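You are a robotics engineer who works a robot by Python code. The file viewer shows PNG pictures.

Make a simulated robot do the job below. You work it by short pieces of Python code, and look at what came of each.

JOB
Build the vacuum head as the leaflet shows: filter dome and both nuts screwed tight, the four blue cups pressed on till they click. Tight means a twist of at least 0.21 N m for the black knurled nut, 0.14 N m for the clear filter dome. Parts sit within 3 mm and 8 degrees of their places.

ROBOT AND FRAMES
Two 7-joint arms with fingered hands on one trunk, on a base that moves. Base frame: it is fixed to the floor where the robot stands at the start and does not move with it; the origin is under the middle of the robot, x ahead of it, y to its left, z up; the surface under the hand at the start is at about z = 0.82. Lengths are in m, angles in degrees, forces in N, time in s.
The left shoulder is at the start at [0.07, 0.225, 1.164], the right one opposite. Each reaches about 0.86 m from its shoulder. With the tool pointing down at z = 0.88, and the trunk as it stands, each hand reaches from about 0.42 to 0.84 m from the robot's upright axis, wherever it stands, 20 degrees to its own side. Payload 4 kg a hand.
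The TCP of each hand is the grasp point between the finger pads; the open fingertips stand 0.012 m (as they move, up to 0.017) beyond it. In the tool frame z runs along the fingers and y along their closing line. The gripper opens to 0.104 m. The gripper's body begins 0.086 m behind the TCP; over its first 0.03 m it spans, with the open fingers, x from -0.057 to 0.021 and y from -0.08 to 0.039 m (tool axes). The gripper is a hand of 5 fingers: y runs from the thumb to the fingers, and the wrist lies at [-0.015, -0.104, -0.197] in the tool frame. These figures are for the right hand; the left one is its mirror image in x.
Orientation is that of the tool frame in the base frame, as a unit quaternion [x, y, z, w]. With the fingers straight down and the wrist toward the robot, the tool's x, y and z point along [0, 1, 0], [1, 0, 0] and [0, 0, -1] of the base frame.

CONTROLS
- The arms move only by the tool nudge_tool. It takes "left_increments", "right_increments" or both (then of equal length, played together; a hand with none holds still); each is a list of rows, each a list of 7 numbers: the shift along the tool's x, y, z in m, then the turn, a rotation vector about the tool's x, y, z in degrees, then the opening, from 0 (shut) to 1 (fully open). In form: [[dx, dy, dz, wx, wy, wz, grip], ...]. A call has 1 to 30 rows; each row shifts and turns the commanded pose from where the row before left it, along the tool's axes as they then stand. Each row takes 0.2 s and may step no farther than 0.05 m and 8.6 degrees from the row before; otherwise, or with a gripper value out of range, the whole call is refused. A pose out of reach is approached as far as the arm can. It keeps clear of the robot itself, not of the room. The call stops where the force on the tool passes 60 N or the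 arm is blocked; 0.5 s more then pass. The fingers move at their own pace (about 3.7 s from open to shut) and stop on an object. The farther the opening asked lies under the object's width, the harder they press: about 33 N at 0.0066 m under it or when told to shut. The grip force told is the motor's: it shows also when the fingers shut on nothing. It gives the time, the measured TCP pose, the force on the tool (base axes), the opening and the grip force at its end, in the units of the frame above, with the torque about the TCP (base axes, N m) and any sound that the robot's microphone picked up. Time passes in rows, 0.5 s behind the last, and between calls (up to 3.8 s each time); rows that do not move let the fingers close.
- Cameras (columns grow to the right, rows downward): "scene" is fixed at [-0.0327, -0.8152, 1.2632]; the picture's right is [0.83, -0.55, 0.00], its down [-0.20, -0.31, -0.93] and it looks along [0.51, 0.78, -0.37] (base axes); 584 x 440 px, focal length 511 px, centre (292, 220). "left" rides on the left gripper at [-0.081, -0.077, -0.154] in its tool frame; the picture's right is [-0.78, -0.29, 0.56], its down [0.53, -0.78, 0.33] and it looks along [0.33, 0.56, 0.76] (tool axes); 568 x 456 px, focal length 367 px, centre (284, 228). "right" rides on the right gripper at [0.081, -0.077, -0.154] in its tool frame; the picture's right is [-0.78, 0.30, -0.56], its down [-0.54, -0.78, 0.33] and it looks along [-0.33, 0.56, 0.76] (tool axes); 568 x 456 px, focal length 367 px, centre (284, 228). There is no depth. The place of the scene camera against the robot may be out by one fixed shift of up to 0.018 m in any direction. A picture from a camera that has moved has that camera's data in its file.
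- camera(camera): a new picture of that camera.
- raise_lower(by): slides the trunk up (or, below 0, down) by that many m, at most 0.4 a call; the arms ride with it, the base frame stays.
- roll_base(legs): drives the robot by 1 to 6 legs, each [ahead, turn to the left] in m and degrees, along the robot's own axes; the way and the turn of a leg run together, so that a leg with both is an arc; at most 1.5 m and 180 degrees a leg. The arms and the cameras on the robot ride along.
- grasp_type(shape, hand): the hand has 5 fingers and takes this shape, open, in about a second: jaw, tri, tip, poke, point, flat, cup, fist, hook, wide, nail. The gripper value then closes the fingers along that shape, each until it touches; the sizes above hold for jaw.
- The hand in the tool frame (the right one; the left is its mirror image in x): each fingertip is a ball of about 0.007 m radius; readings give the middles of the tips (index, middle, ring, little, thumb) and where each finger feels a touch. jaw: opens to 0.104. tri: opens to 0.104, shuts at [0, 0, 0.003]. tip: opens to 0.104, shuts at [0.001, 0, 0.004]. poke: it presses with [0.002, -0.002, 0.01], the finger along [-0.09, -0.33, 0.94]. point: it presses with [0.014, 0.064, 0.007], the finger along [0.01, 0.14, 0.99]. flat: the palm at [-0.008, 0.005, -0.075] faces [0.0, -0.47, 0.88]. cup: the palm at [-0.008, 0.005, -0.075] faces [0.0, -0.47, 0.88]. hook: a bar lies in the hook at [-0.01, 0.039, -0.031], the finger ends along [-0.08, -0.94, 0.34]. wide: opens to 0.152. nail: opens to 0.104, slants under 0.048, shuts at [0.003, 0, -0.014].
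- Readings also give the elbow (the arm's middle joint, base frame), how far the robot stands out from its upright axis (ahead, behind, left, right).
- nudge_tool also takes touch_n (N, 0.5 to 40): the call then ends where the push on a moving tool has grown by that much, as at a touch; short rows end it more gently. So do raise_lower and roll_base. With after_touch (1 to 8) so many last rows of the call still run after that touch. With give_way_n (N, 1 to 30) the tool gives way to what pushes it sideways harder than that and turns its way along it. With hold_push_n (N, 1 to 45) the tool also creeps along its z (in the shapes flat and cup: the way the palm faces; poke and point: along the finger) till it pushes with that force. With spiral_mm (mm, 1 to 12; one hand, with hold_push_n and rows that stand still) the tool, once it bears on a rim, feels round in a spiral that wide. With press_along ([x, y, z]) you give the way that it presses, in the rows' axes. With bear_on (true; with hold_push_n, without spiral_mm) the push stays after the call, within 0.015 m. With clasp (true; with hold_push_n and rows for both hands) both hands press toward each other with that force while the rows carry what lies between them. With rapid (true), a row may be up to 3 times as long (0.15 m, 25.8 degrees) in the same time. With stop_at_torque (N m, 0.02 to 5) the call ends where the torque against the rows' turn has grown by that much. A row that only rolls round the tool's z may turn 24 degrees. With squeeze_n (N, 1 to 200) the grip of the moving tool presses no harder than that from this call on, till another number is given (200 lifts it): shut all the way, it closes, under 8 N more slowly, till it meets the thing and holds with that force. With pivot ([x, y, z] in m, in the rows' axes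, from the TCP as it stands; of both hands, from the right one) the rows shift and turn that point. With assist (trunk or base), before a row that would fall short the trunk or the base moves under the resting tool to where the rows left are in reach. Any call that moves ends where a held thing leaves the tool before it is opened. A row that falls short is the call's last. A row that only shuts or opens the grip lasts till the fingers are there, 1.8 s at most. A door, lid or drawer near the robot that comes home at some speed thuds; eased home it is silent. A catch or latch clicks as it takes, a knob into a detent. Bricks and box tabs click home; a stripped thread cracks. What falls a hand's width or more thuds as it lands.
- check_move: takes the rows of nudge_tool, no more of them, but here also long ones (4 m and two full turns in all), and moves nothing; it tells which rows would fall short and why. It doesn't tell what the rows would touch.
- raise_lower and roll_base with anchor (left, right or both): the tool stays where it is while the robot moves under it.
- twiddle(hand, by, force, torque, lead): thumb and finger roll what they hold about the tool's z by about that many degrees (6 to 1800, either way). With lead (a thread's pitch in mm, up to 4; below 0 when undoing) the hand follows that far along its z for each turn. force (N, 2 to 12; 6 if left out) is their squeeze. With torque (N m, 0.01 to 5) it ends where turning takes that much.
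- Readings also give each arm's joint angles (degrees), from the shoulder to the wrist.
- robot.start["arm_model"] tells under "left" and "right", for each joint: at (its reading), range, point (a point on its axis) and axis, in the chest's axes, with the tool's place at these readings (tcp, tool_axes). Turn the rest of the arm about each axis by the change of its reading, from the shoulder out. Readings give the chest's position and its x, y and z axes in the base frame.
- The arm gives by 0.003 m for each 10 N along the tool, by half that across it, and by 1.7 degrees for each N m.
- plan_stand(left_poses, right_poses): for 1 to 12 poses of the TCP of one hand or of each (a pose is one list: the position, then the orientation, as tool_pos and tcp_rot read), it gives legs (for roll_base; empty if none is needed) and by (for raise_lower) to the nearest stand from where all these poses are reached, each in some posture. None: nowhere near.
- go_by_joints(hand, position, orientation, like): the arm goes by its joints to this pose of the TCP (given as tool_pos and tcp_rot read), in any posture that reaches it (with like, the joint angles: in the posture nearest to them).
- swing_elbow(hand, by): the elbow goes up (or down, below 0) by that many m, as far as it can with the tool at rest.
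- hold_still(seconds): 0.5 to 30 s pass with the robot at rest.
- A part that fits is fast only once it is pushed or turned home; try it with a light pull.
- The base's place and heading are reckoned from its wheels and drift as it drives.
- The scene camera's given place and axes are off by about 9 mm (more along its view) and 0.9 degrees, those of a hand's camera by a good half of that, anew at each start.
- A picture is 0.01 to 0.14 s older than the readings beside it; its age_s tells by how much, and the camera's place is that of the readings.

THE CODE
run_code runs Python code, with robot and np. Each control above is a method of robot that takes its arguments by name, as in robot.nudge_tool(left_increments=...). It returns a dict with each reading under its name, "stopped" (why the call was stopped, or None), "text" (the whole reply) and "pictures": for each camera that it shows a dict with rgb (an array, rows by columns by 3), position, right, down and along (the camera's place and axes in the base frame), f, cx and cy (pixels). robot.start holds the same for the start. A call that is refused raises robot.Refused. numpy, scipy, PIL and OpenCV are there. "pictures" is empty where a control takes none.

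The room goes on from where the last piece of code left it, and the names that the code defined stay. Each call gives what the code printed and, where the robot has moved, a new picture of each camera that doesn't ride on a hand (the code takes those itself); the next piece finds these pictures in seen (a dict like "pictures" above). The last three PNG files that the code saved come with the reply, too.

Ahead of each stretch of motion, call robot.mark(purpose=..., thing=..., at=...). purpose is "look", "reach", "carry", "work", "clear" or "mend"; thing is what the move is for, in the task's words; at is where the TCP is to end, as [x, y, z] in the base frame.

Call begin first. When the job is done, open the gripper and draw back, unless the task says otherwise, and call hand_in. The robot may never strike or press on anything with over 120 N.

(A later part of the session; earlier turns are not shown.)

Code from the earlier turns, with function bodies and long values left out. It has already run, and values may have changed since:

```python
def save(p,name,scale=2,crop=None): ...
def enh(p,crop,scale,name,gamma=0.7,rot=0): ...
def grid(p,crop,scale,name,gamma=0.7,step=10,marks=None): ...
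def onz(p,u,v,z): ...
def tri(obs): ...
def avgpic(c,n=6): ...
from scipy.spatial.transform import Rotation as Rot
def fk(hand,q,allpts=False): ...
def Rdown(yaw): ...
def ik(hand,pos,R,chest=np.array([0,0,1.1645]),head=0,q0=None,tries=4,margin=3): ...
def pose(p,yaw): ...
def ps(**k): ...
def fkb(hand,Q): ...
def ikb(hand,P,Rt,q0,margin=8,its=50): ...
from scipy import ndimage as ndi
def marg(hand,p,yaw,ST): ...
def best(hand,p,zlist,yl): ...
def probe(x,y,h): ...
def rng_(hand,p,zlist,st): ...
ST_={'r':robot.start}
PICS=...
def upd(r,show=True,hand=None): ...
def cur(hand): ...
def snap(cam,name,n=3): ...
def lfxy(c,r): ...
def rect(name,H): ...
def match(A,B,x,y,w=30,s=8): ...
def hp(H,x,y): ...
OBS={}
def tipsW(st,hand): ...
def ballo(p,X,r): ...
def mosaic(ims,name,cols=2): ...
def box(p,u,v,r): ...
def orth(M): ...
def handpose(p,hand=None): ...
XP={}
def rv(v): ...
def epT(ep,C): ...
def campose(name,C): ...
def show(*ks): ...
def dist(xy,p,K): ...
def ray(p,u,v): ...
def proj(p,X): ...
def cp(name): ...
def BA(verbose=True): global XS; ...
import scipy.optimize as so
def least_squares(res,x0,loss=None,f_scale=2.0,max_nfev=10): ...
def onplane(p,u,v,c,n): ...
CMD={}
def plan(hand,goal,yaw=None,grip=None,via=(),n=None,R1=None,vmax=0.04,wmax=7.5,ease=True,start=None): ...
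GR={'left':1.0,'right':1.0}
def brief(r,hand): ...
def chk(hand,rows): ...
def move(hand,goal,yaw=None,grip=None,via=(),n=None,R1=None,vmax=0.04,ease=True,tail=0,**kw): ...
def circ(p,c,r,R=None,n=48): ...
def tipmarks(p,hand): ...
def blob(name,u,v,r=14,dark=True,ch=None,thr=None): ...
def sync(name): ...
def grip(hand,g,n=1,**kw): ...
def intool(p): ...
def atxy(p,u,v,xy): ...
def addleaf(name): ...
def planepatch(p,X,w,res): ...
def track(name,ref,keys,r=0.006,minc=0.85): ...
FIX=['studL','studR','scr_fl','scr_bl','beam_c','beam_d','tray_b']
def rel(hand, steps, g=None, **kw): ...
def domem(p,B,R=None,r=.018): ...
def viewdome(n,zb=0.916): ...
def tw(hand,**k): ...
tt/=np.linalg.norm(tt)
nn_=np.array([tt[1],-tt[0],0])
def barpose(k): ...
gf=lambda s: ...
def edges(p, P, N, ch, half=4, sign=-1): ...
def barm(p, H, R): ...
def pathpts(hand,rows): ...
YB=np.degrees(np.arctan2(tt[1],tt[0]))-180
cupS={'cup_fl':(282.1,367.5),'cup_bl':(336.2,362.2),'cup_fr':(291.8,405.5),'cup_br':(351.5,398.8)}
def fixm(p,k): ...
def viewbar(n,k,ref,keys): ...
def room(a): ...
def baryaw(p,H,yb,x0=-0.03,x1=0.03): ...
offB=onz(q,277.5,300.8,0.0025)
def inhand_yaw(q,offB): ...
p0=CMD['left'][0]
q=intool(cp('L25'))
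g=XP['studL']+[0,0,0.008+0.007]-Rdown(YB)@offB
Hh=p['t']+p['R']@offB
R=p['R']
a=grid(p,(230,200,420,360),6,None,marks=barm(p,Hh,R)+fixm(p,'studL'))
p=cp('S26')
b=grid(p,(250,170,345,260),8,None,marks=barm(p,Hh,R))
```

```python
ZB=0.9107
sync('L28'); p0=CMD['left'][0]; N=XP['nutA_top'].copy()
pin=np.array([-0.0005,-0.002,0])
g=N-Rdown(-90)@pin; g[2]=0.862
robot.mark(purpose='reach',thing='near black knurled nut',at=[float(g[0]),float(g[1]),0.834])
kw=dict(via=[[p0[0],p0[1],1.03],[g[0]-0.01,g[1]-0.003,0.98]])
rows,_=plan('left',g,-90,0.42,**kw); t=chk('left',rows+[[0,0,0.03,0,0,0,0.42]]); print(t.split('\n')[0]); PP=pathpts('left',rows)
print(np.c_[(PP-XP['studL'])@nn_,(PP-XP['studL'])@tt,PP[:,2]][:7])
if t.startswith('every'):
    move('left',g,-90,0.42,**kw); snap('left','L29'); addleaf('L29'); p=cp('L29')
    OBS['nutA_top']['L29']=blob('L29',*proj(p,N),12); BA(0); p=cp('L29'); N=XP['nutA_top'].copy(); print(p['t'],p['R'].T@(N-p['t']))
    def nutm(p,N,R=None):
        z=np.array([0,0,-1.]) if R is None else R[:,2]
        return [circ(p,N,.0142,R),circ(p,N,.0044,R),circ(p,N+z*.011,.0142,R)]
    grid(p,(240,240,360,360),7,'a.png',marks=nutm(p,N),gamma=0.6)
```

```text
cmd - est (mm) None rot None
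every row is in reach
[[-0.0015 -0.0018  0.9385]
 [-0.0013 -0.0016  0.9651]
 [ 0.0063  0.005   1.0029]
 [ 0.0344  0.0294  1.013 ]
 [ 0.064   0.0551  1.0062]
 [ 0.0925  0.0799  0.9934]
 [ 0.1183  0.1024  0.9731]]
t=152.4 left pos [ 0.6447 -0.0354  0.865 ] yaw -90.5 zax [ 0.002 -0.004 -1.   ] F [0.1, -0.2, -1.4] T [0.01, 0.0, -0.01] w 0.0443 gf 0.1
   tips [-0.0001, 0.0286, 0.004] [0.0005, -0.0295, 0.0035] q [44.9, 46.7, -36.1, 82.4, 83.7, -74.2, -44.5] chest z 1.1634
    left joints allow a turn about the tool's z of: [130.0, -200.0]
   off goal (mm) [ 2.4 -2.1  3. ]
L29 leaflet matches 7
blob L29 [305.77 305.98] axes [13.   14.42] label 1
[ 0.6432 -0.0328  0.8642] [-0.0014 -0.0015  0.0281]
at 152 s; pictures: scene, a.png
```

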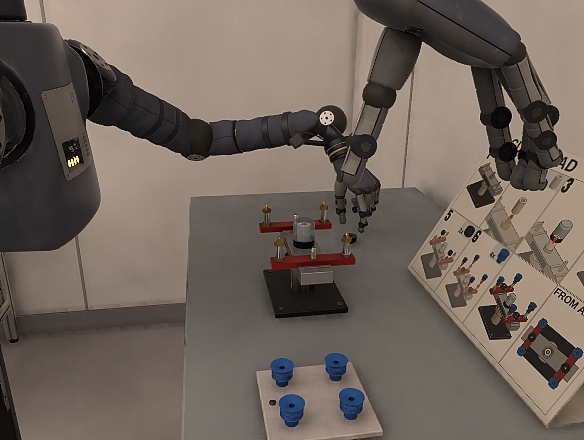

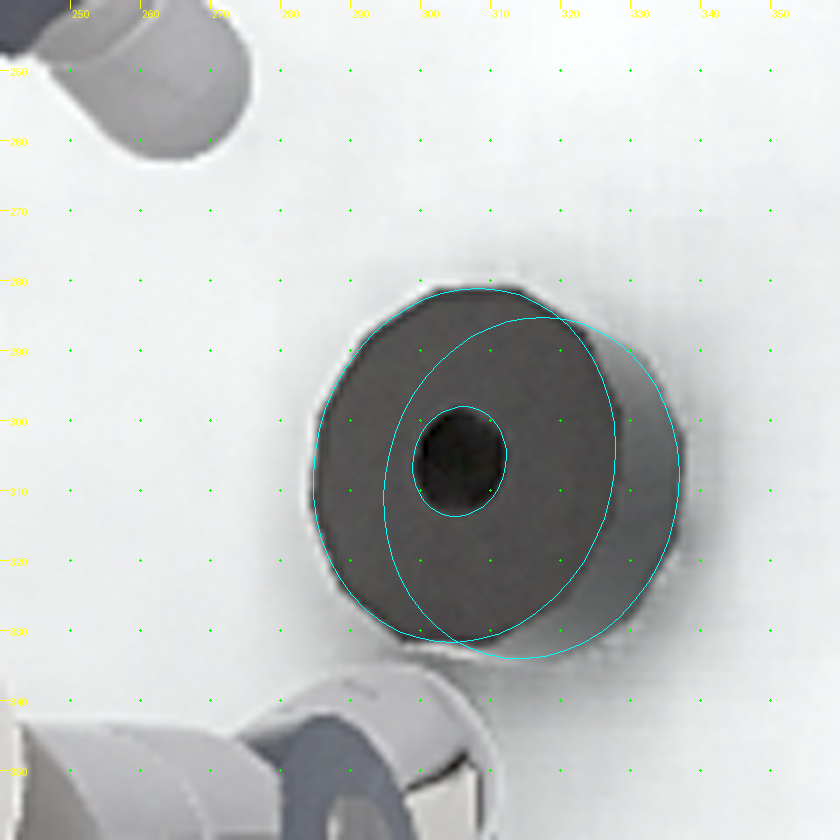

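```python
def picknut(key,ref,n,yaw):
    global offN
    sync(ref); N=XP[key].copy(); g=N-Rdown(yaw)@pin; g[2]=N[2]-0.002
    move('left',g,yaw,vmax=0.011)
    snap('left',f'L{n}'); addleaf(f'L{n}'); p=cp(f'L{n}'); OBS[key][f'L{n}']=blob(f'L{n}',*proj(p,N),14); BA(0); p=cp(f'L{n}'); o=p['R'].T@(XP[key]-p['t']); print('nut in tool',o)
    if abs(o[0]-pin[0])<0.0016 and abs(o[1]-pin[1])<0.003 and abs(o[2]+0.002)<0.002:
        grip('left',0,1,squeeze_n=10)
        snap('left',f'L{n+1}'); q=intool(cp(f'L{n+1}')); offN=onz(q,*blob(f'L{n+1}',*proj(q,o),14),o[2]); print('offN',offN)
        grid(q,(220,240,340,350),7,'a.png',marks=nutm(q,offN,np.eye(3)),gamma=0.6)
    else: grid(p,(220,240,340,350),7,'a.png',marks=nutm(p,XP[key]),gamma=0.6)
picknut('nutA_top','L29',30,-90)
```

```text
cmd - est (mm) [-0.9 -0.6 -2.2] rot [0.18 0.1  0.05]
t=154.0 left pos [ 0.6425 -0.0363  0.8334] yaw -90.2 zax [ 0.002  0.004 -1.   ] F [0.1, 1.3, -0.2] T [0.01, -0.01, -0.03] w 0.0443 gf 0.1
   tips [-0.0001, 0.0286, 0.004] [0.0005, -0.0295, 0.0035] q [42.4, 45.6, -36.8, 80.7, 82.4, -71.5, -46.3] chest z 1.1634
    left joints allow a turn about the tool's z of: [120.0, -130.0]
   off goal (mm) [ 0.2 -3.  -0.7]
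L30 leaflet matches 5
blob L30 [271.81 297.67] axes [13.81 16.86] label 1
nut in tool [-0.0002 -0.0023 -0.0037]
t=155.7 left pos [ 0.6426 -0.0364  0.8333] yaw -90.2 zax [ 0.002  0.004 -1.   ] F [0.4, 0.2, -0.4] T [0.0, 0.03, 0.02] w 0.0263 gf 10.3
   tips [-0.0004, 0.0175, 0.0042] [-0.0005, -0.0189, 0.0016] q [42.4, 45.5, -36.8, 80.7, 82.4, -71.5, -46.3] chest z 1.1634
    left_mean force: [-0.11, 0.03, 0.08]
    left_touch: [[0.0001, 0.0145, 0.003], -, -, -, [0.0003, -0.0133, 0.0025]]
    right_mean force: [-0.03, -0.09, -0.16]
    left joints allow a turn about the tool's z of: [120.0, -130.0]
blob L31 [270.5  293.38] axes [13.23 17.07] label 1
offN [-0.0003 -0.     -0.0037]
at 156 s; pictures: scene, a.png
```

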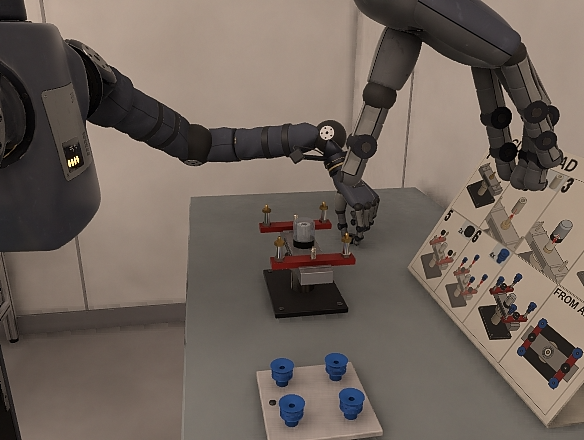

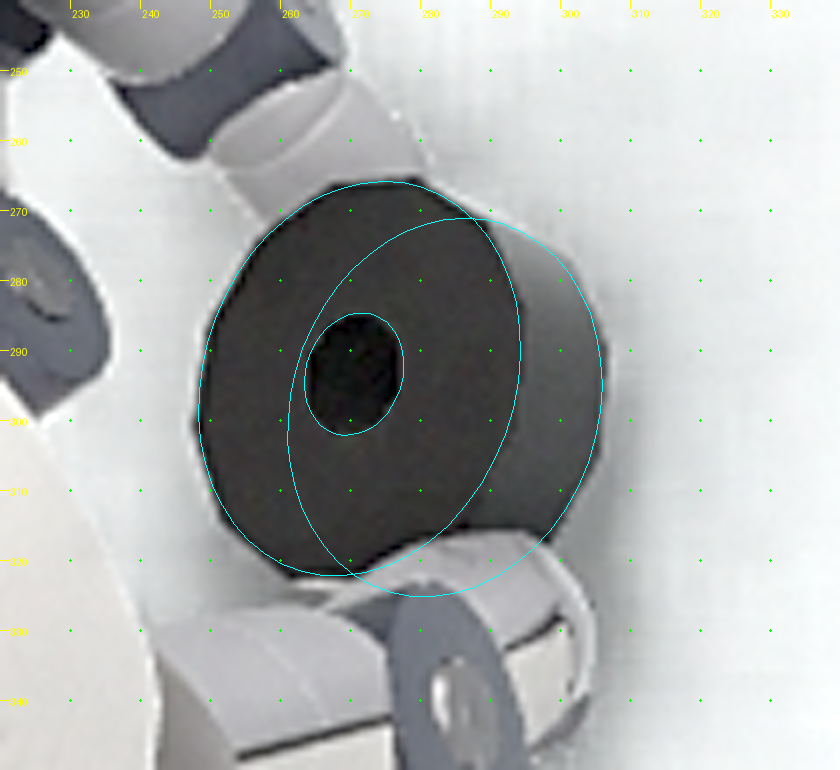

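```python
def carrynut(key,ref,n,yaw,trackref):
    global offN
    sync(ref); p0=CMD['left'][0]; s=XP[key]
    g=s+[0,0,0.0142+0.007]-Rdown(yaw)@offN
    robot.mark(purpose='carry',thing='black knurled nut',at=[float(g[0]),float(g[1]),0.944])
    m=g+0.45*(p0-g); m[2]=1.0
    kw=dict(via=[[p0[0],p0[1],0.92],m,[g[0],g[1],1.01]])
    rows,_=plan('left',g,yaw,0,**kw); t=chk('left',rows+[[0,0,0.025,0,0,0,0],[0,0,0,0,0,45,0]]); print(t.split('\n')[0]); PP=pathpts('left',rows)
    print(np.c_[(PP-s)@nn_,(PP-s)@tt,PP[:,2]][-8:])
    if not t.startswith('every'): return
    move('left',g,yaw,0,**kw); snap('left',f'L{n}');snap('scene',f'S{n}'); addleaf(f'L{n}'); track(f'L{n}',trackref,['scr_fl','scr_bl','tray_b']+list(cupS)); BA(0)
    p=cp(f'L{n}'); save(p,'a.png',1.5); q=intool(p); offN=onz(q,*blob(f'L{n}',*proj(q,offN),14),offN[2]); print('offN',offN)
    Hh=p['t']+p['R']@offN; R=p['R']; print('est',p['t'],'to stud',XP[key]-(Hh+.0142*R[:,2]))
    sb=XP[key].copy(); sb[2]=ZB+.008
    a=grid(p,(230,245,350,355),7,None,marks=nutm(p,Hh,R)+[circ(p,sb,.004)],gamma=0.6); p=cp(f'S{n}'); u,v=proj(p,Hh); b=grid(p,box(p,u,v+5,27),14,None,marks=nutm(p,Hh,R)+[circ(p,sb,.004)]); mosaic([a,b],'b.png')
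carrynut('studR','L30',32,-90,'L18')
```

```text
cmd - est (mm) [0.3 0.2 1.7] rot [-0.28  0.03 -0.23]
every row is in reach
[[0.0911 0.1742 0.9724]
 [0.0739 0.1411 0.9863]
 [0.0561 0.1071 0.9971]
 [0.038  0.0723 1.0039]
 [0.0196 0.0371 1.0056]
 [0.0026 0.0046 0.9935]
 [0.0003 0.0001 0.9679]
 [0.0003 0.0001 0.9546]]
t=158.8 left pos [ 0.3995 -0.2268  0.9557] yaw -90.5 zax [-0.002 -0.002 -1.   ] F [0.0, 1.0, -0.3] T [0.01, -0.03, -0.03] w 0.026 gf 10.0
   tips [-0.0004, 0.0175, 0.0042] [-0.0005, -0.0189, 0.0016] q [56.6, 25.0, -53.4, 115.3, 60.8, -83.3, 11.3] chest z 1.1634
    left_touch: [[-0.0007, 0.014, 0.0036], -, -, -, [-0.0004, -0.0143, 0.0018]]
    left joints allow a turn about the tool's z of: [190.0, -150.0]
   off goal (mm) [ 0.2 -1.1  1.1]
L32 leaflet matches 5
tracked [('scr_fl', 0.94, [0.2, -0.3]), ('tray_b', 0.99, [0.5, -0.6]), ('cup_fl', 0.99, [0.5, -0.7]), ('cup_bl', 0.99, [0.8, -0.6]), ('cup_fr', 0.99, [0.7, -0.8]), ('cup_br', 0.99, [0.8, -0.7])]
blob L32 [270.43 293.36] axes [13.53 16.89] label 1
offN [-0.0002 -0.     -0.0037]
est [ 0.3999 -0.2264  0.9557] to stud [-0.0006  0.0007 -0.0081]
at 159 s; pictures: scene, a.png, b.png
```

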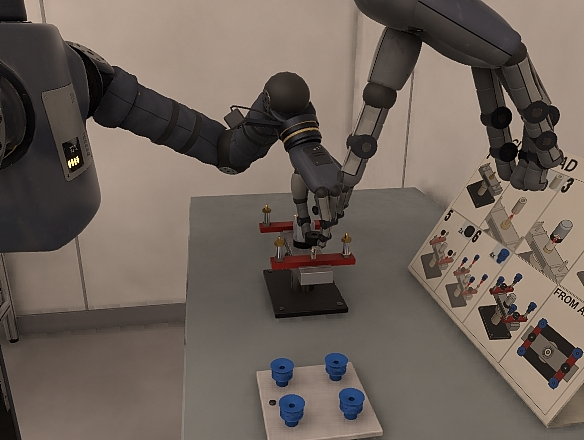

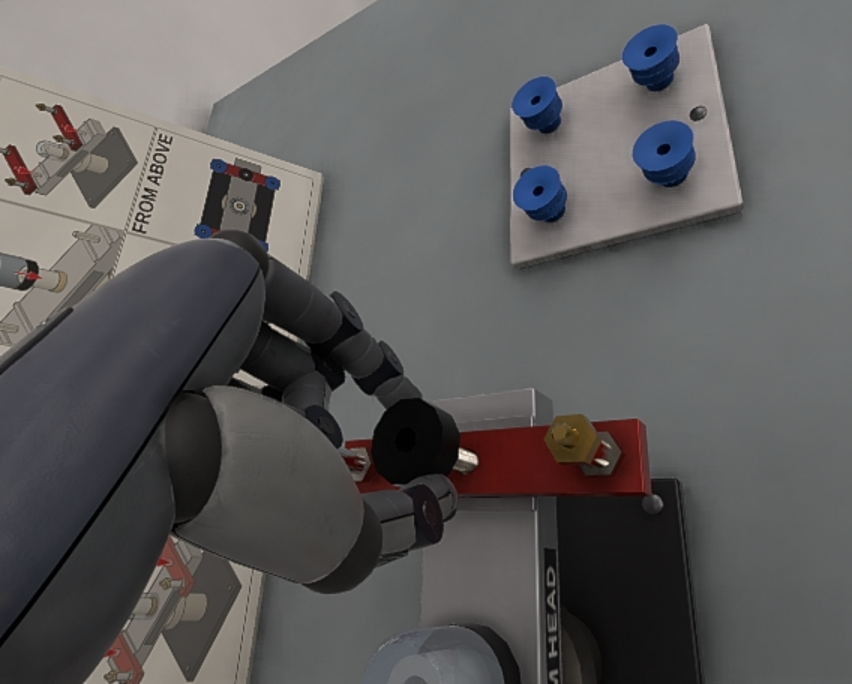

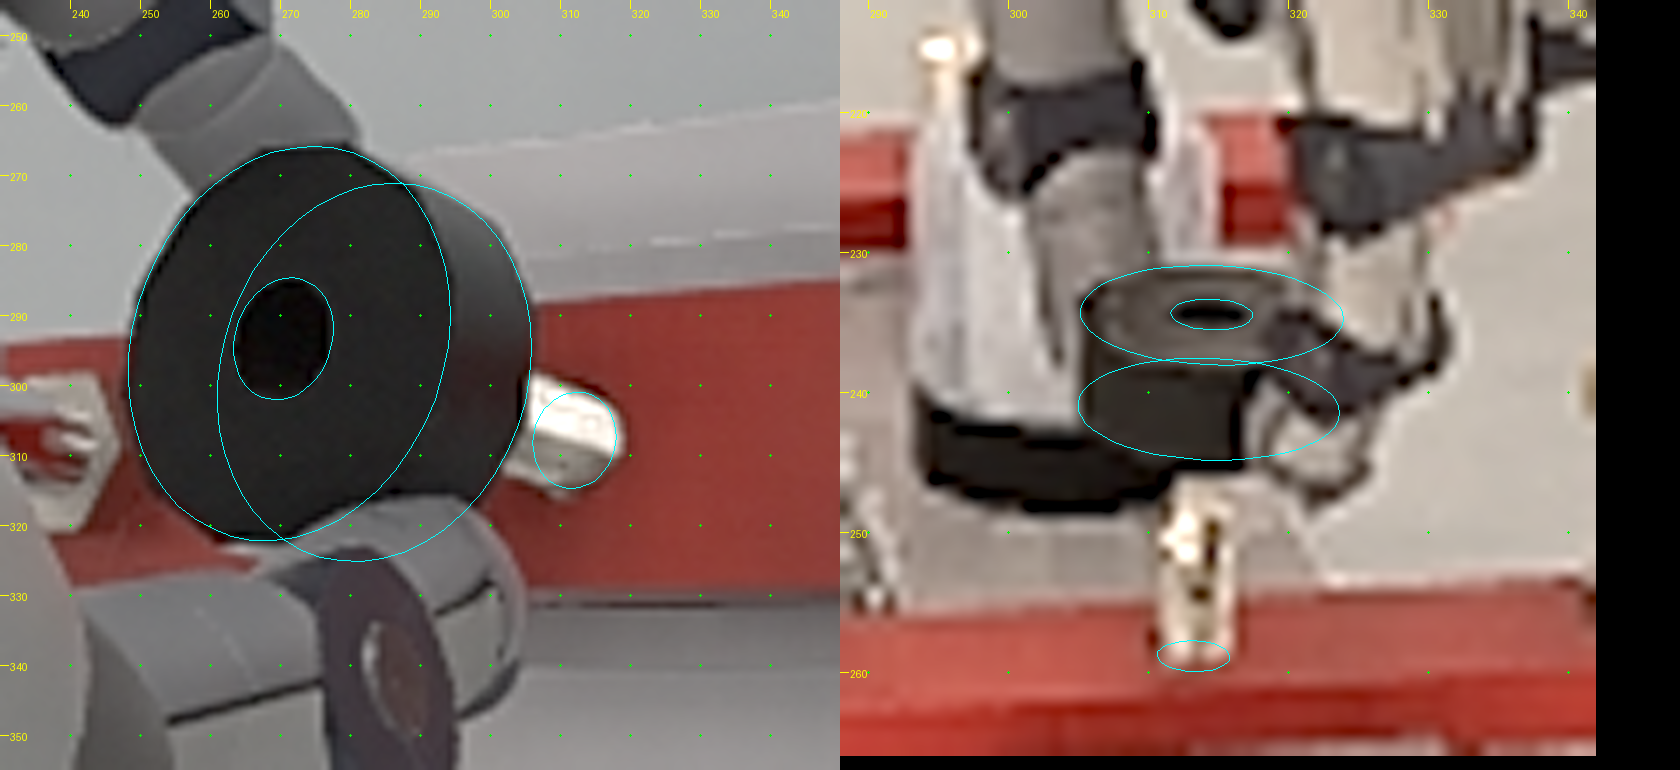

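```python
sync('L32')
rel('left',[[-0.0008,0.0007,-0.003],[0,0,-0.002]]+[[0,0,-0.0012]]*18,touch_n=3)
def viewnut(n,key,trackref):
    snap('left',f'L{n}');snap('scene',f'S{n}'); addleaf(f'L{n}'); track(f'L{n}',trackref,['scr_fl','scr_bl','tray_b']+list(cupS)); BA(0)
    p=cp(f'L{n}'); s=XP[key]
    # height of the nut's top from its outline, on the stud's axis
    th=np.radians(np.linspace(-60,230,50)); Nn=np.c_[np.cos(th),np.sin(th),0*th]@p['R'].T; Nn=Nn[(np.degrees(th)>-20)&(np.degrees(th)<100)]
    g=np.asarray(p['rgb']).astype(np.float32)[...,0]; best_=[]
    zz=np.arange(0.928,0.958,0.0002)
    for z in zz:
        c=np.array([s[0],s[1],z]); f=lambda r:np.log(5+ndi.map_coordinates(g,(proj(p,c+r*Nn)-.5).T[::-1],order=1)).mean()
        best_.append(f(.015)-f(.0136))
    z=zz[np.argmax(best_)]; c=np.array([s[0],s[1],z]); print('est',p['t'],'nut top z %.4f'%z,'in tool',p['R'].T@(c-p['t']))
    a=grid(p,(225,245,345,355),7,None,marks=nutm(p,c),gamma=0.6); p=cp(f'S{n}'); u,v=proj(p,c); b=grid(p,box(p,u,v+3,27),14,None,marks=nutm(p,c)); mosaic([a,b],'b.png')
viewnut(33,'studR','L32')
```

```text
cmd - est (mm) [-0.6  0.7 -1.1] rot [ 0.01 -0.11  0.21]
t=162.3 left pos [ 0.3991 -0.2261  0.9362] yaw -90.5 zax [-0.002 -0.002 -1.   ] F [2.1, -2.3, -0.4] T [-0.04, 0.0, 0.0] w 0.0245 gf 9.6
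   tips [-0.0002, 0.0186, 0.0045] [-0.0005, -0.0189, 0.0016] q [54.3, 25.7, -54.4, 115.5, 58.9, -81.4, 10.6] chest z 1.1629
    left_touch: [[-0.0001, 0.0145, 0.0039], -, -, -, [-0.0006, -0.0139, 0.0027]]
    left joints allow a turn about the tool's z of: [190.0, -140.0]
    stopped in row 15 (left hand): the force on the tool changed by as much as was asked; the commanded pose now lies on the row's line, as far along as the tool got
   STOPPED: stopped in row 15 (left hand): the force on the tool changed by as much as was asked; the commanded pose now lies on the row's line, as far along as the tool got
L33 leaflet matches 5
tracked [('scr_fl', 0.94, [0.1, -1.0]), ('tray_b', 0.99, [0.3, -1.0]), ('cup_fl', 0.99, [0.3, -1.3]), ('cup_bl', 0.99, [0.4, -1.3]), ('cup_fr', 0.99, [0.3, -1.5]), ('cup_br', 0.99, [0.5, -1.5])]
est [ 0.3991 -0.2254  0.9364] nut top z 0.9402 in tool [ 0.      0.0004 -0.0038]
at 162 s; pictures: scene, b.png
```

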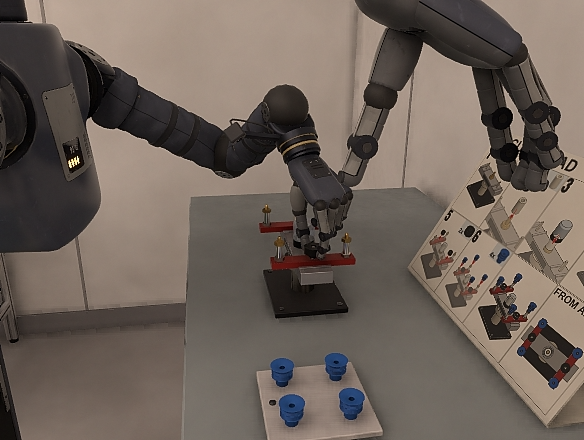

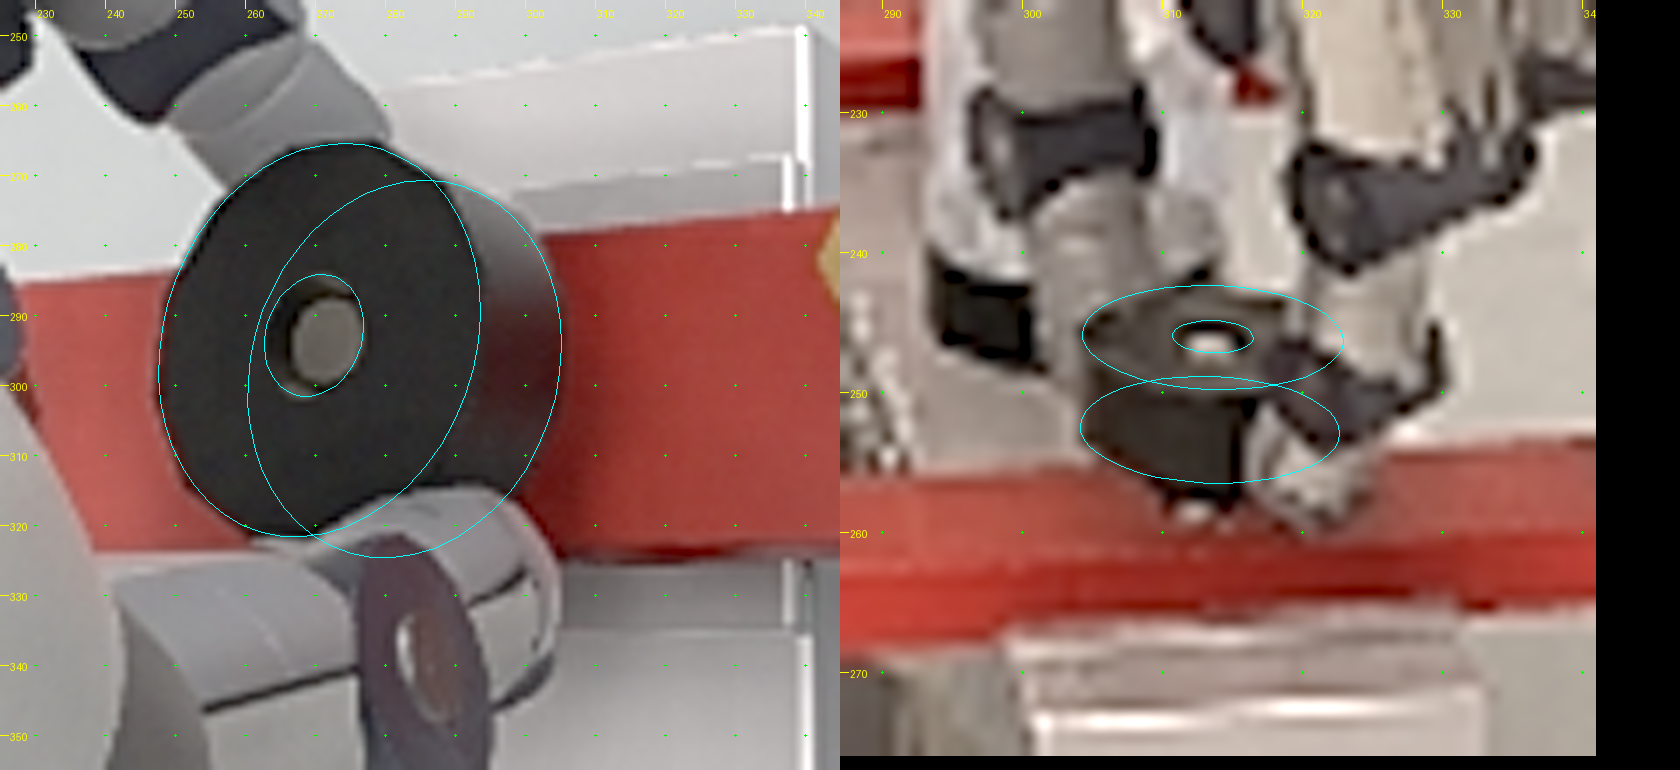

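```python
robot.mark(purpose='work',thing='black knurled nut on the right stud',at=[0.399,-0.226,0.931])
tw('left',by=720,force=8,torque=0.28,lead=1.8)
viewnut(34,'studR','L32')
```

```text
t=202.2 left pos [ 0.3974 -0.2255  0.9326] yaw -90.5 zax [-0.002 -0.002 -1.   ] F [-0.1, -1.1, 0.1] T [0.03, -0.03, 0.0] w 0.0344 gf 0.1
   tips [-0.0016, 0.0231, 0.003] [0.002, -0.0235, 0.0023] q [54.0, 25.8, -54.6, 115.5, 58.6, -81.1, 10.5] chest z 1.1629
    fingers rolled: 718.0
    strokes: 20
L34 leaflet matches 5
tracked [('scr_fl', 0.94, [-0.6, -0.1]), ('tray_b', 0.98, [-0.4, 0.7]), ('cup_fl', 0.99, [0.1, 0.6]), ('cup_bl', 0.99, [-0.2, 0.8]), ('cup_br', 0.99, [0.1, 0.9])]
est [ 0.3981 -0.225   0.9331] nut top z 0.9362 in tool [ 0.0009  0.0007 -0.0031]
at 202 s; pictures: scene, b.png
```

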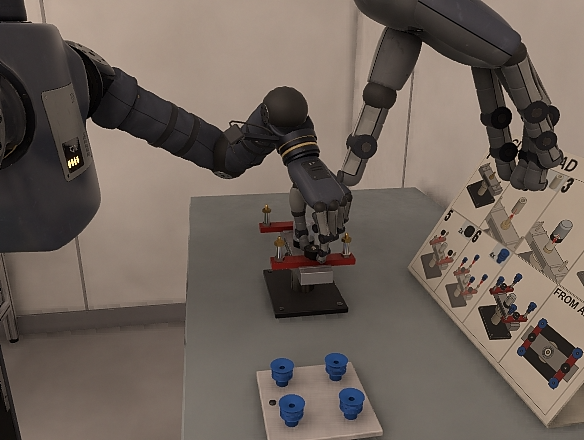

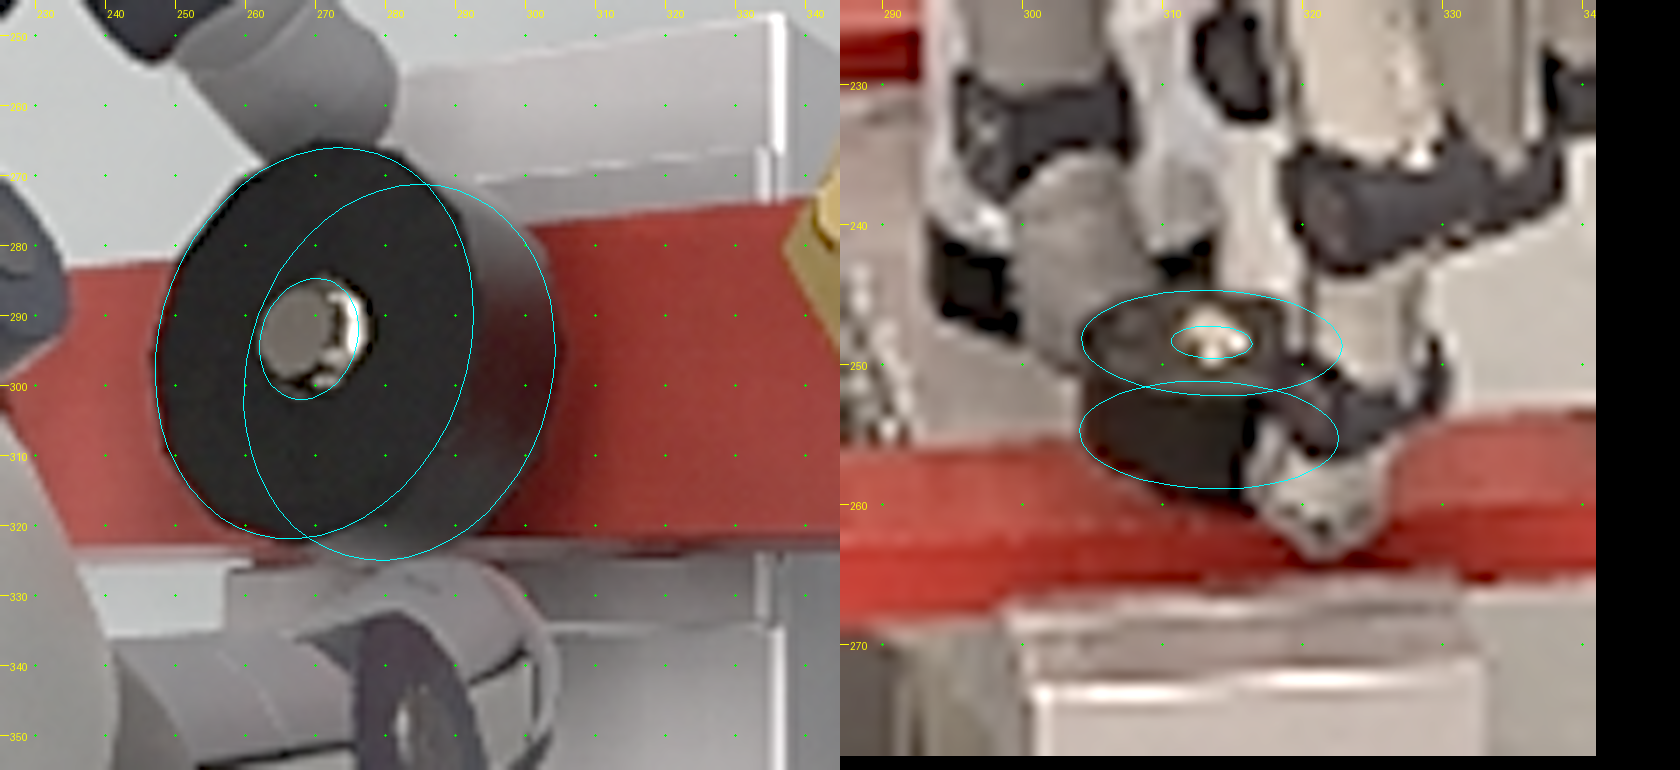

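```python
tw('left',by=900,force=8,torque=0.28,lead=1.0)
viewnut(35,'studR','L32')
```

```text
t=261.1 left pos [ 0.4052 -0.2284  0.9359] yaw 85.0 zax [ 0.006 -0.004 -1.   ] F [0.2, -0.1, 0.1] T [0.0, -0.01, -0.03] w 0.0331 gf 0.1
   tips [-0.0002, 0.0232, 0.0038] [-0.0008, -0.024, 0.0029] q [95.2, -3.9, -102.3, 73.0, 104.6, -115.8, -169.9] chest z 1.1612
    left_mean force: [0.98, -0.55, -0.24]
    right_mean force: [0.03, 0.16, 0.05]
    fingers rolled: 465.0
    strokes: 13
L35 leaflet matches 0
tracked []
est [ 0.4069 -0.228   0.9363] nut top z 0.9360 in tool [0.008  0.0016 0.0003]
at 261 s; pictures: scene, b.png
```

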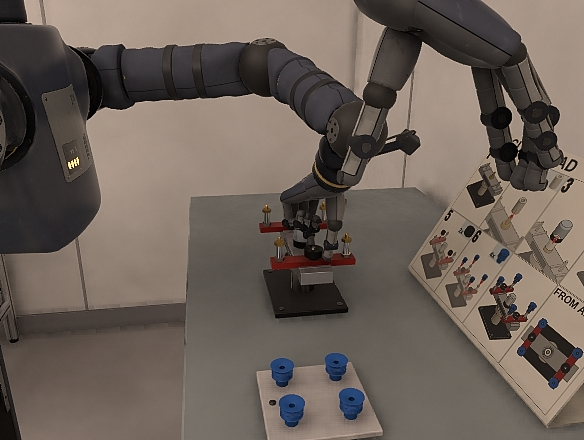

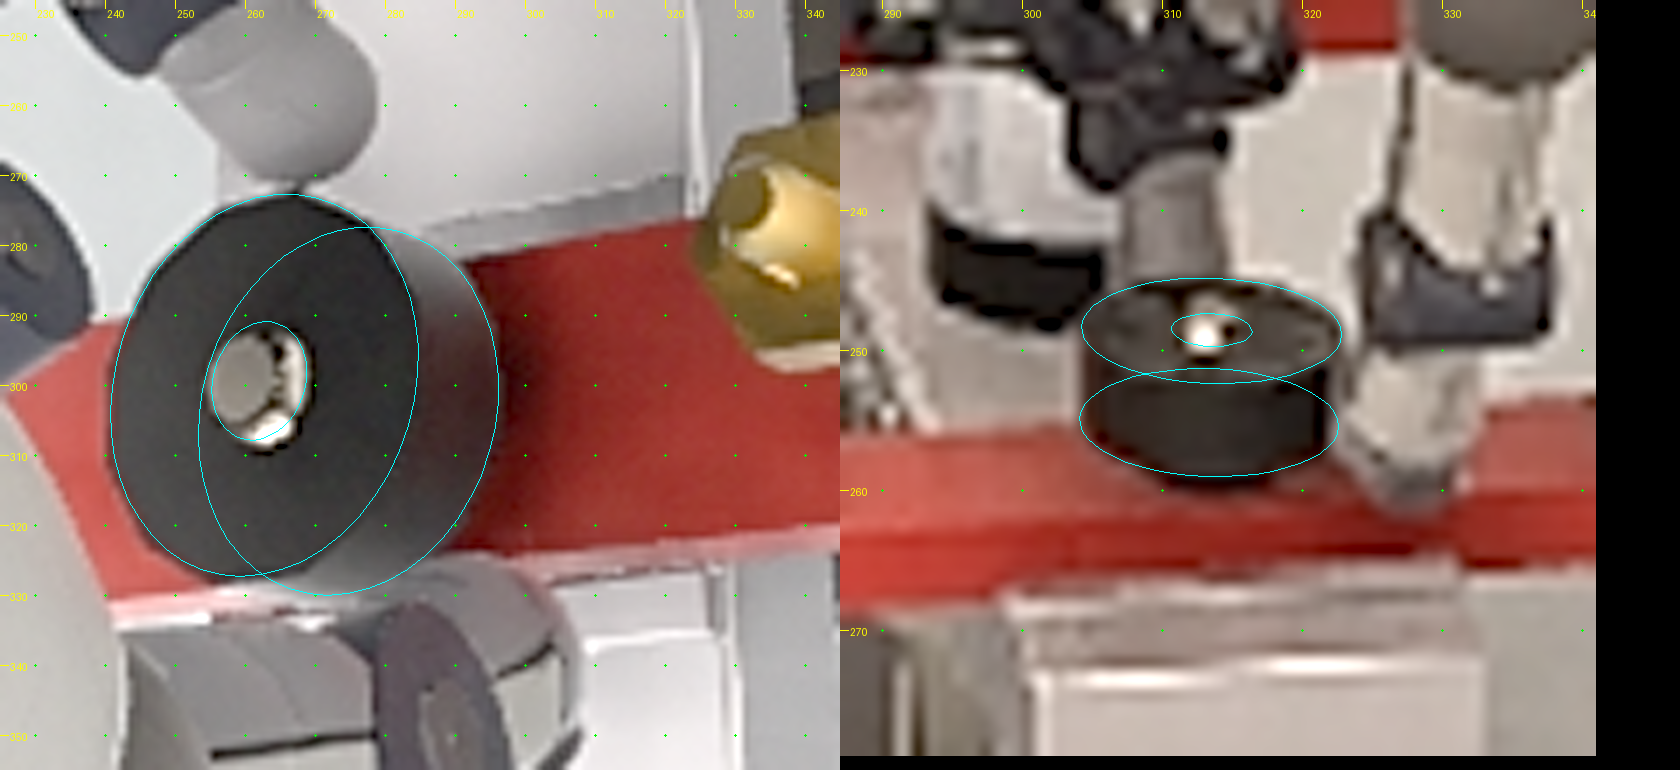

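```python
print(ST_['r']['text'])
ims=[]
for n in ['L33','L34','L35']:
    p=cp(n); u,v=proj(p,XP['studR']); ims.append(grid(p,box(p,u+2,v,16),16,None,gamma=0.4,step=5))
mosaic(ims,'a.png',3)
mosaic([grid(PICS[n],(298,238,330,270),16,None,gamma=0.5,step=5) for n in ['S28','S33','S34','S35']],'b.png',4)
mosaic([grid(PICS['S0'],(338,228,362,250),20,None,gamma=0.45,step=5),grid(PICS['S0'],(329,191,353,213),20,None,gamma=0.45,step=5)],'c.png',2)
```

```text
time_s: 261.1
left_tool_pos: [0.4052, -0.2284, 0.9359]
left_tcp_rot: [0.044, 0.999, -0.002, 0.003]
left_force: [0.2, -0.1, 0.1]
left_mean force: [0.98, -0.55, -0.24]
left_wrist_torque: [0.0, -0.01, -0.03]
left_width: 0.0331
left_grasp_force: 0.1
left_shape: tip
left_fingertips: [[-0.0002, 0.0232, 0.0038], [0.0078, -0.0033, -0.0479], [0.0258, -0.0063, -0.0575], [0.0373, -0.0074, -0.0626], [-0.0008, -0.024, 0.0029]]
left_joint angles: [95.2, -3.9, -102.3, 73.0, 104.6, -115.8, -169.9]
left_elbow: [0.4362, -0.029, 1.1876]
right_tool_pos: [0.2445, -0.5668, 1.1573]
right_tcp_rot: [0.861, 0.509, 0.001, -0.001]
right_force: [0.4, 0.2, 0.1]
right_mean force: [0.03, 0.16, 0.05]
right_wrist_torque: [0.0, 0.02, 0.02]
right_width: 0.1038
right_grasp_force: 0.0
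right_shape: jaw
right_fingertips: [[0.0064, 0.0579, 0.0029], [-0.0105, 0.0587, 0.0036], [-0.0282, 0.0588, 0.0002], [-0.0431, 0.0578, -0.0195], [-0.0004, -0.0589, 0.0025]]
right_joint angles: [-2.7, 117.7, 19.1, 109.1, 104.1, -61.6, 29.5]
right_elbow: [-0.1622, -0.4975, 1.319]
trunk travel left (down, up): [-0.657, 0.283]
robot x, y, heading: [0.0004, 0.0014, -28.8]
stands out: [0.562, 0.27, 0.308, 0.593]
chest position: [0.0008, -0.0001, 1.1612]
chest axes: [[0.8763, -0.4818, -0.0002], [0.4818, 0.8763, 0.0002], [0.0, -0.0003, 1.0]]
fingers rolled: 465.0
strokes: 13
at 261 s; pictures: a.png, c.png
```

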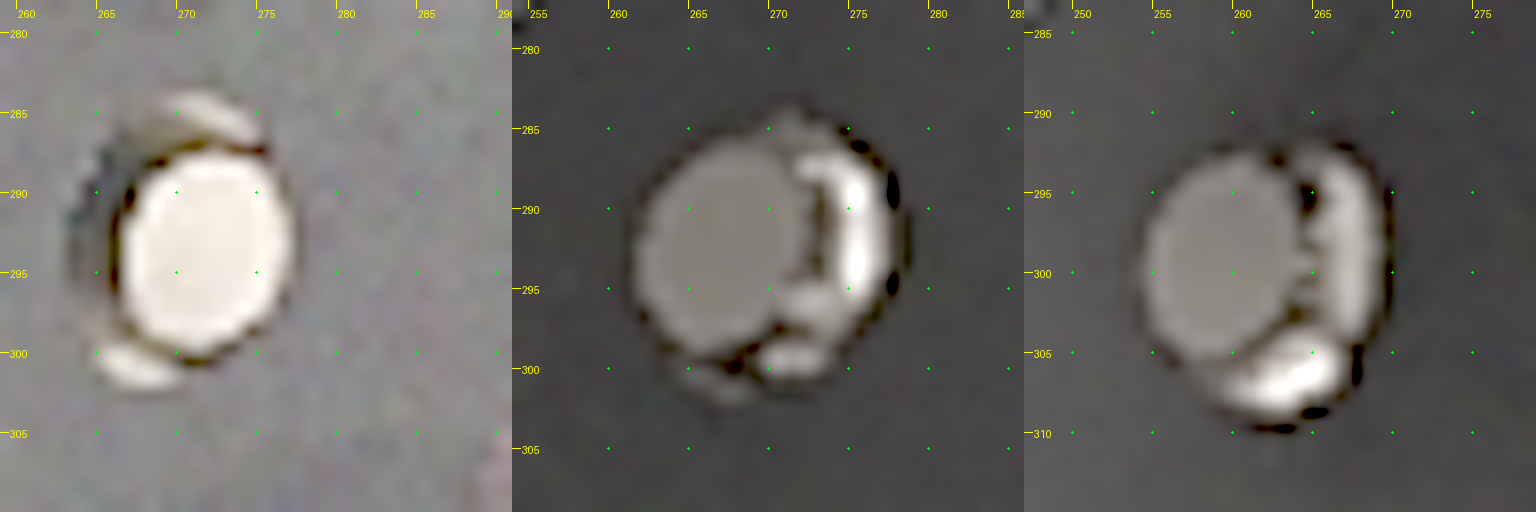

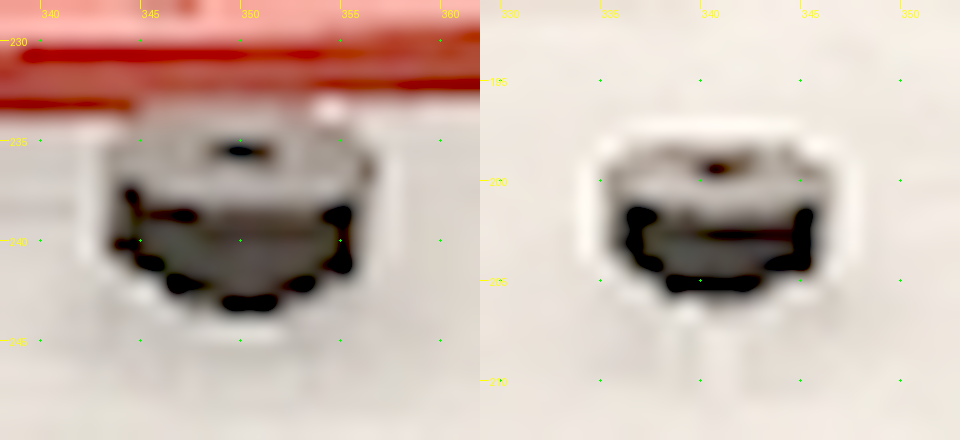

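```python
sync('L35'); p0,R0=CMD['left']; s=XP['studR']; y0=np.degrees(np.arctan2(R0[1,1],R0[0,1]))-360; y1=-85
def rows_from(hand,poses,gs):
    p,R=CMD[hand]; rows=[]
    for (q,Rq),g in zip(poses,gs):
        rows.append([float(x) for x in np.r_[R.T@(q-p),np.degrees(Rot.from_matrix(R.T@Rq).as_rotvec()),g]]); p,R=q,Rq
    return rows,(p,R)
n=25; w=np.r_[3,6,[8.2]*(n-4),6,3]; w=np.cumsum(w)/w.sum(); poses=[]
zs_=np.r_[0.943,0.952,0.959,[0.962]*(n-6),0.960,0.956,0.953]
for i in range(n):
    R=Rdown(y0+(y1-y0)*w[i]); c=np.array([s[0],s[1],0])-R@[0,-0.001,0]; a=min(1,i/4); q=(1-a)*p0+a*c; q[2]=zs_[i]; poses.append((q,R))
rows,end=rows_from('left',poses,[0.4]*n); t=chk('left',rows); print(t)
if t.startswith('every'):
    robot.mark(purpose='mend',thing='black knurled nut on the right stud',at=[float(s[0]),float(s[1]),0.932])
    r=upd(robot.nudge_tool(left_increments=rows),False); CMD['left']=end; GR['left']=0.4; brief(r,'left'); viewnut(36,'studR','L32'); save(PICS['L36'],'a.png',1.5)
```

```text
cmd - est (mm) None rot None
every row is in reach
left fingertips at the last pose, as now bent (base frame): [[0.4, -0.25, 0.949], [0.406, -0.222, 1.001], [0.423, -0.219, 1.009], [0.435, -0.216, 1.016], [0.396, -0.203, 0.95]]
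t=266.6 left pos [ 0.3974 -0.2283  0.9536] yaw -85.8 zax [-0.004 -0.002 -1.   ] F [0.2, -0.2, -0.1] T [0.02, -0.01, 0.01] w 0.0406 gf 0.0
   tips [0.0002, 0.0273, 0.0038] [-0.0001, -0.0284, 0.0031] q [119.2, 25.0, -125.4, 116.8, 77.6, -27.8, 43.8] chest z 1.161
    left joints allow a turn about the tool's z of: [0.0, -160.0]
L36 leaflet matches 8
tracked [('tray_b', 0.99, [-0.3, 0.4]), ('cup_fl', 0.99, [-0.2, 0.3]), ('cup_bl', 0.99, [-0.3, 0.4]), ('cup_fr', 0.99, [-0.1, 0.3]), ('cup_br', 0.99, [-0.1, 0.4])]
est [ 0.3979 -0.2274  0.954 ] nut top z 0.9362 in tool [ 0.0014 -0.0016  0.0177]
at 267 s; pictures: scene, b.png, a.png
```

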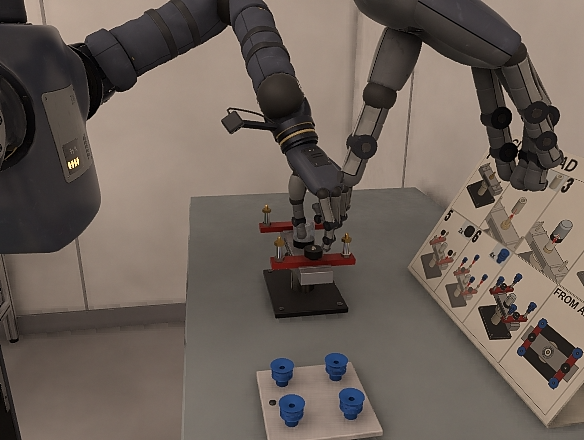

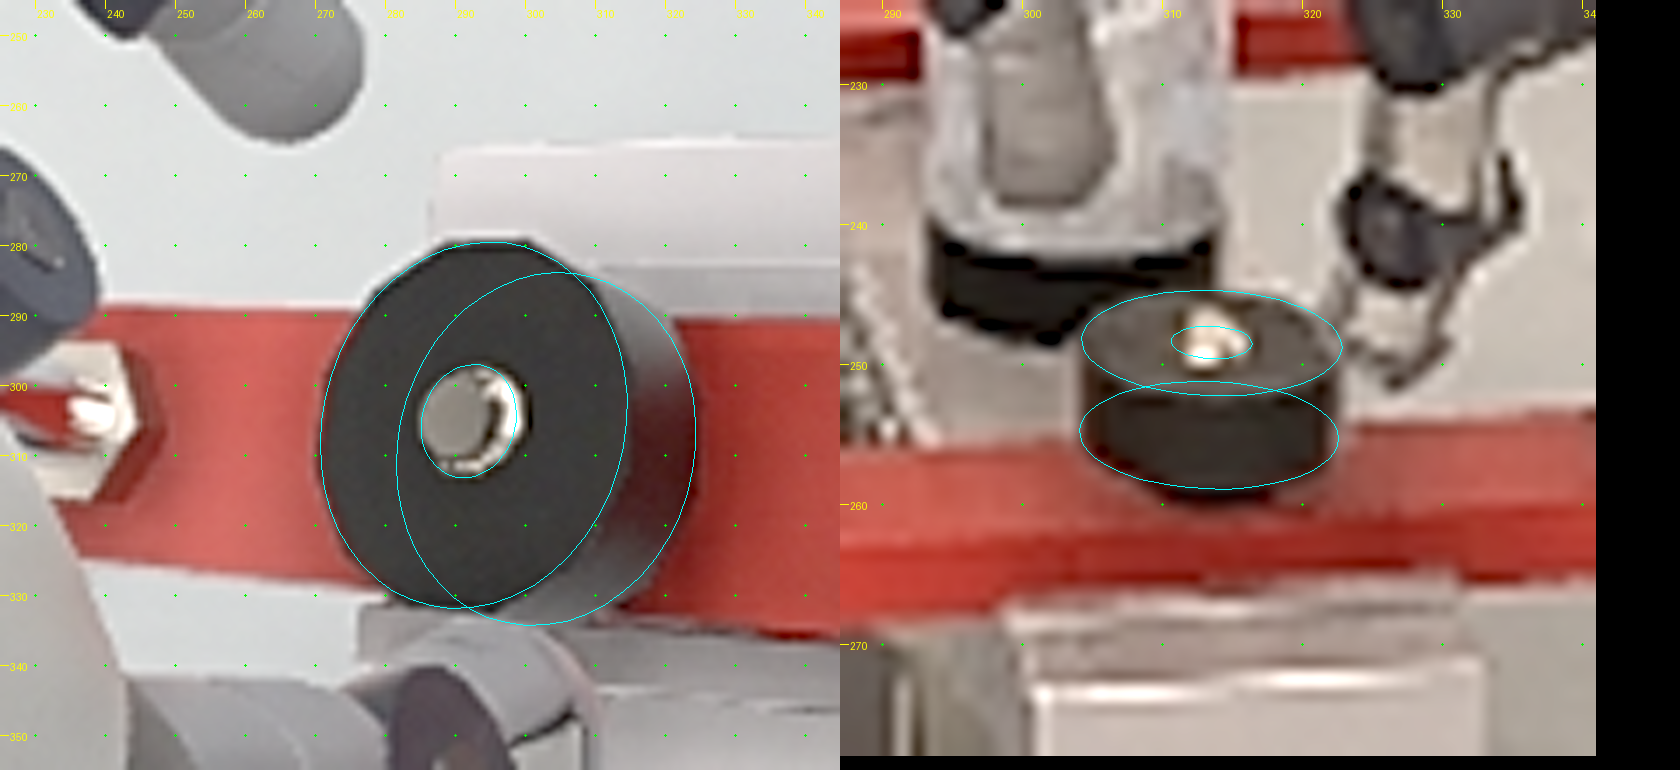

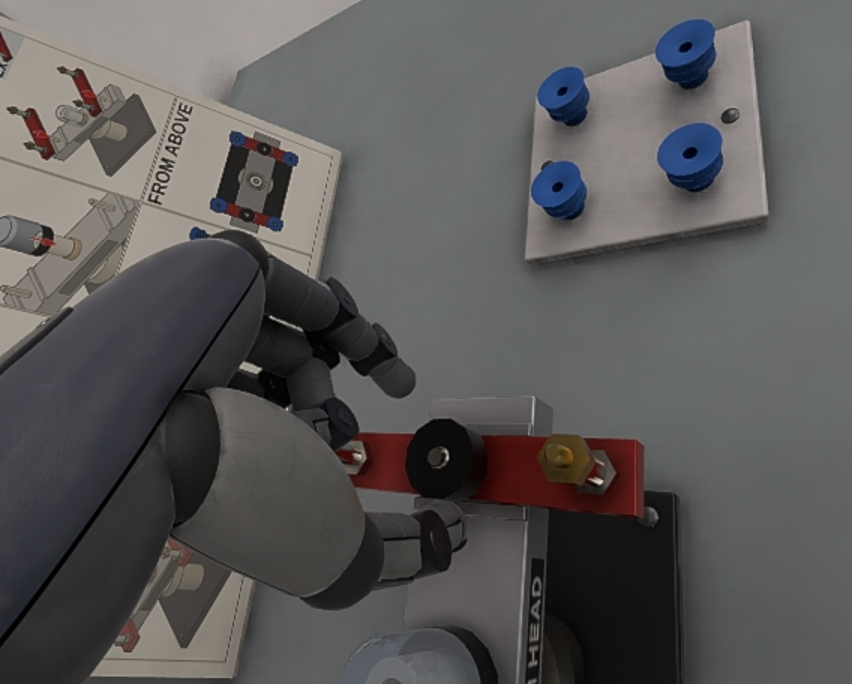

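```python
def nutfit(n,key,a0=-25,a1=70,draw=True):
    p=cp(n); s=XP[key]; yawh=np.degrees(np.arctan2(p['R'][1,0],p['R'][0,0]))
    th=np.radians(np.arange(a0,a1,1.5)); N1=np.c_[np.cos(th),np.sin(th),0*th]@p['R'].T
    th2=np.radians(np.arange(150,250,1.5)); N2=np.c_[np.cos(th2),np.sin(th2),0*th2]@p['R'].T
    c=np.array([s[0],s[1],0.9345]); E=[]
    for Nn,dz in ((N1,0),(N2,0)):
        uv,sg=edges(p,c+.0143*Nn-[0,0,dz],Nn,[1,1,1],half=3,sign=1); E+=[onz(p,*x,c[2]-dz)[:2]-c[:2] for x,g in zip(uv,sg) if g>2]
    E=np.array(E); out=[]
    for ph in np.arange(0,30,1.):
        def f(x):
            d=E-x[:2]; a=(np.degrees(np.arctan2(d[:,1],d[:,0]))-ph+15)%30-15; return (np.hypot(*d.T)*np.cos(np.radians(a))-x[2])*1e3
        o=so.least_squares(f,[0,0,.014],loss='cauchy',f_scale=0.1,x_scale=1e-3); out.append((o.cost,ph,o.x))
    out.sort(key=lambda t:t[0]); print(n,'facet phase',out[0][1],'cost %.3f vs worst %.3f'%(out[0][0],out[-1][0]),np.round(out[0][2]*1e3,2),len(E))
for n in ['L34','L35','L36']: nutfit(n,'studR')
sync('L36'); print(chk('left',[[0.001,0,0.022,0,0,0,0.4]]+[[0,0,0,0,0,5,0]]*12))
```

```text
L34 facet phase 23.0 cost 0.362 vs worst 1.157 [ 0.81 -0.9  14.59] 120
L35 facet phase 7.0 cost 0.481 vs worst 1.179 [-0.97  0.61 14.56] 126
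L36 facet phase 7.0 cost 0.700 vs worst 1.375 [ 0.83 -0.65 14.6 ] 123
cmd - est (mm) [ 1.3  0.7 -1. ] rot [ 0.13 -0.16  0.52]
every row is in reach
left fingertips at the last pose, as now bent (base frame): [[0.377, -0.242, 0.927], [0.407, -0.231, 0.978], [0.419, -0.244, 0.986], [0.426, -0.252, 0.993], [0.423, -0.211, 0.928]]
at 267 s; pictures: scene
```

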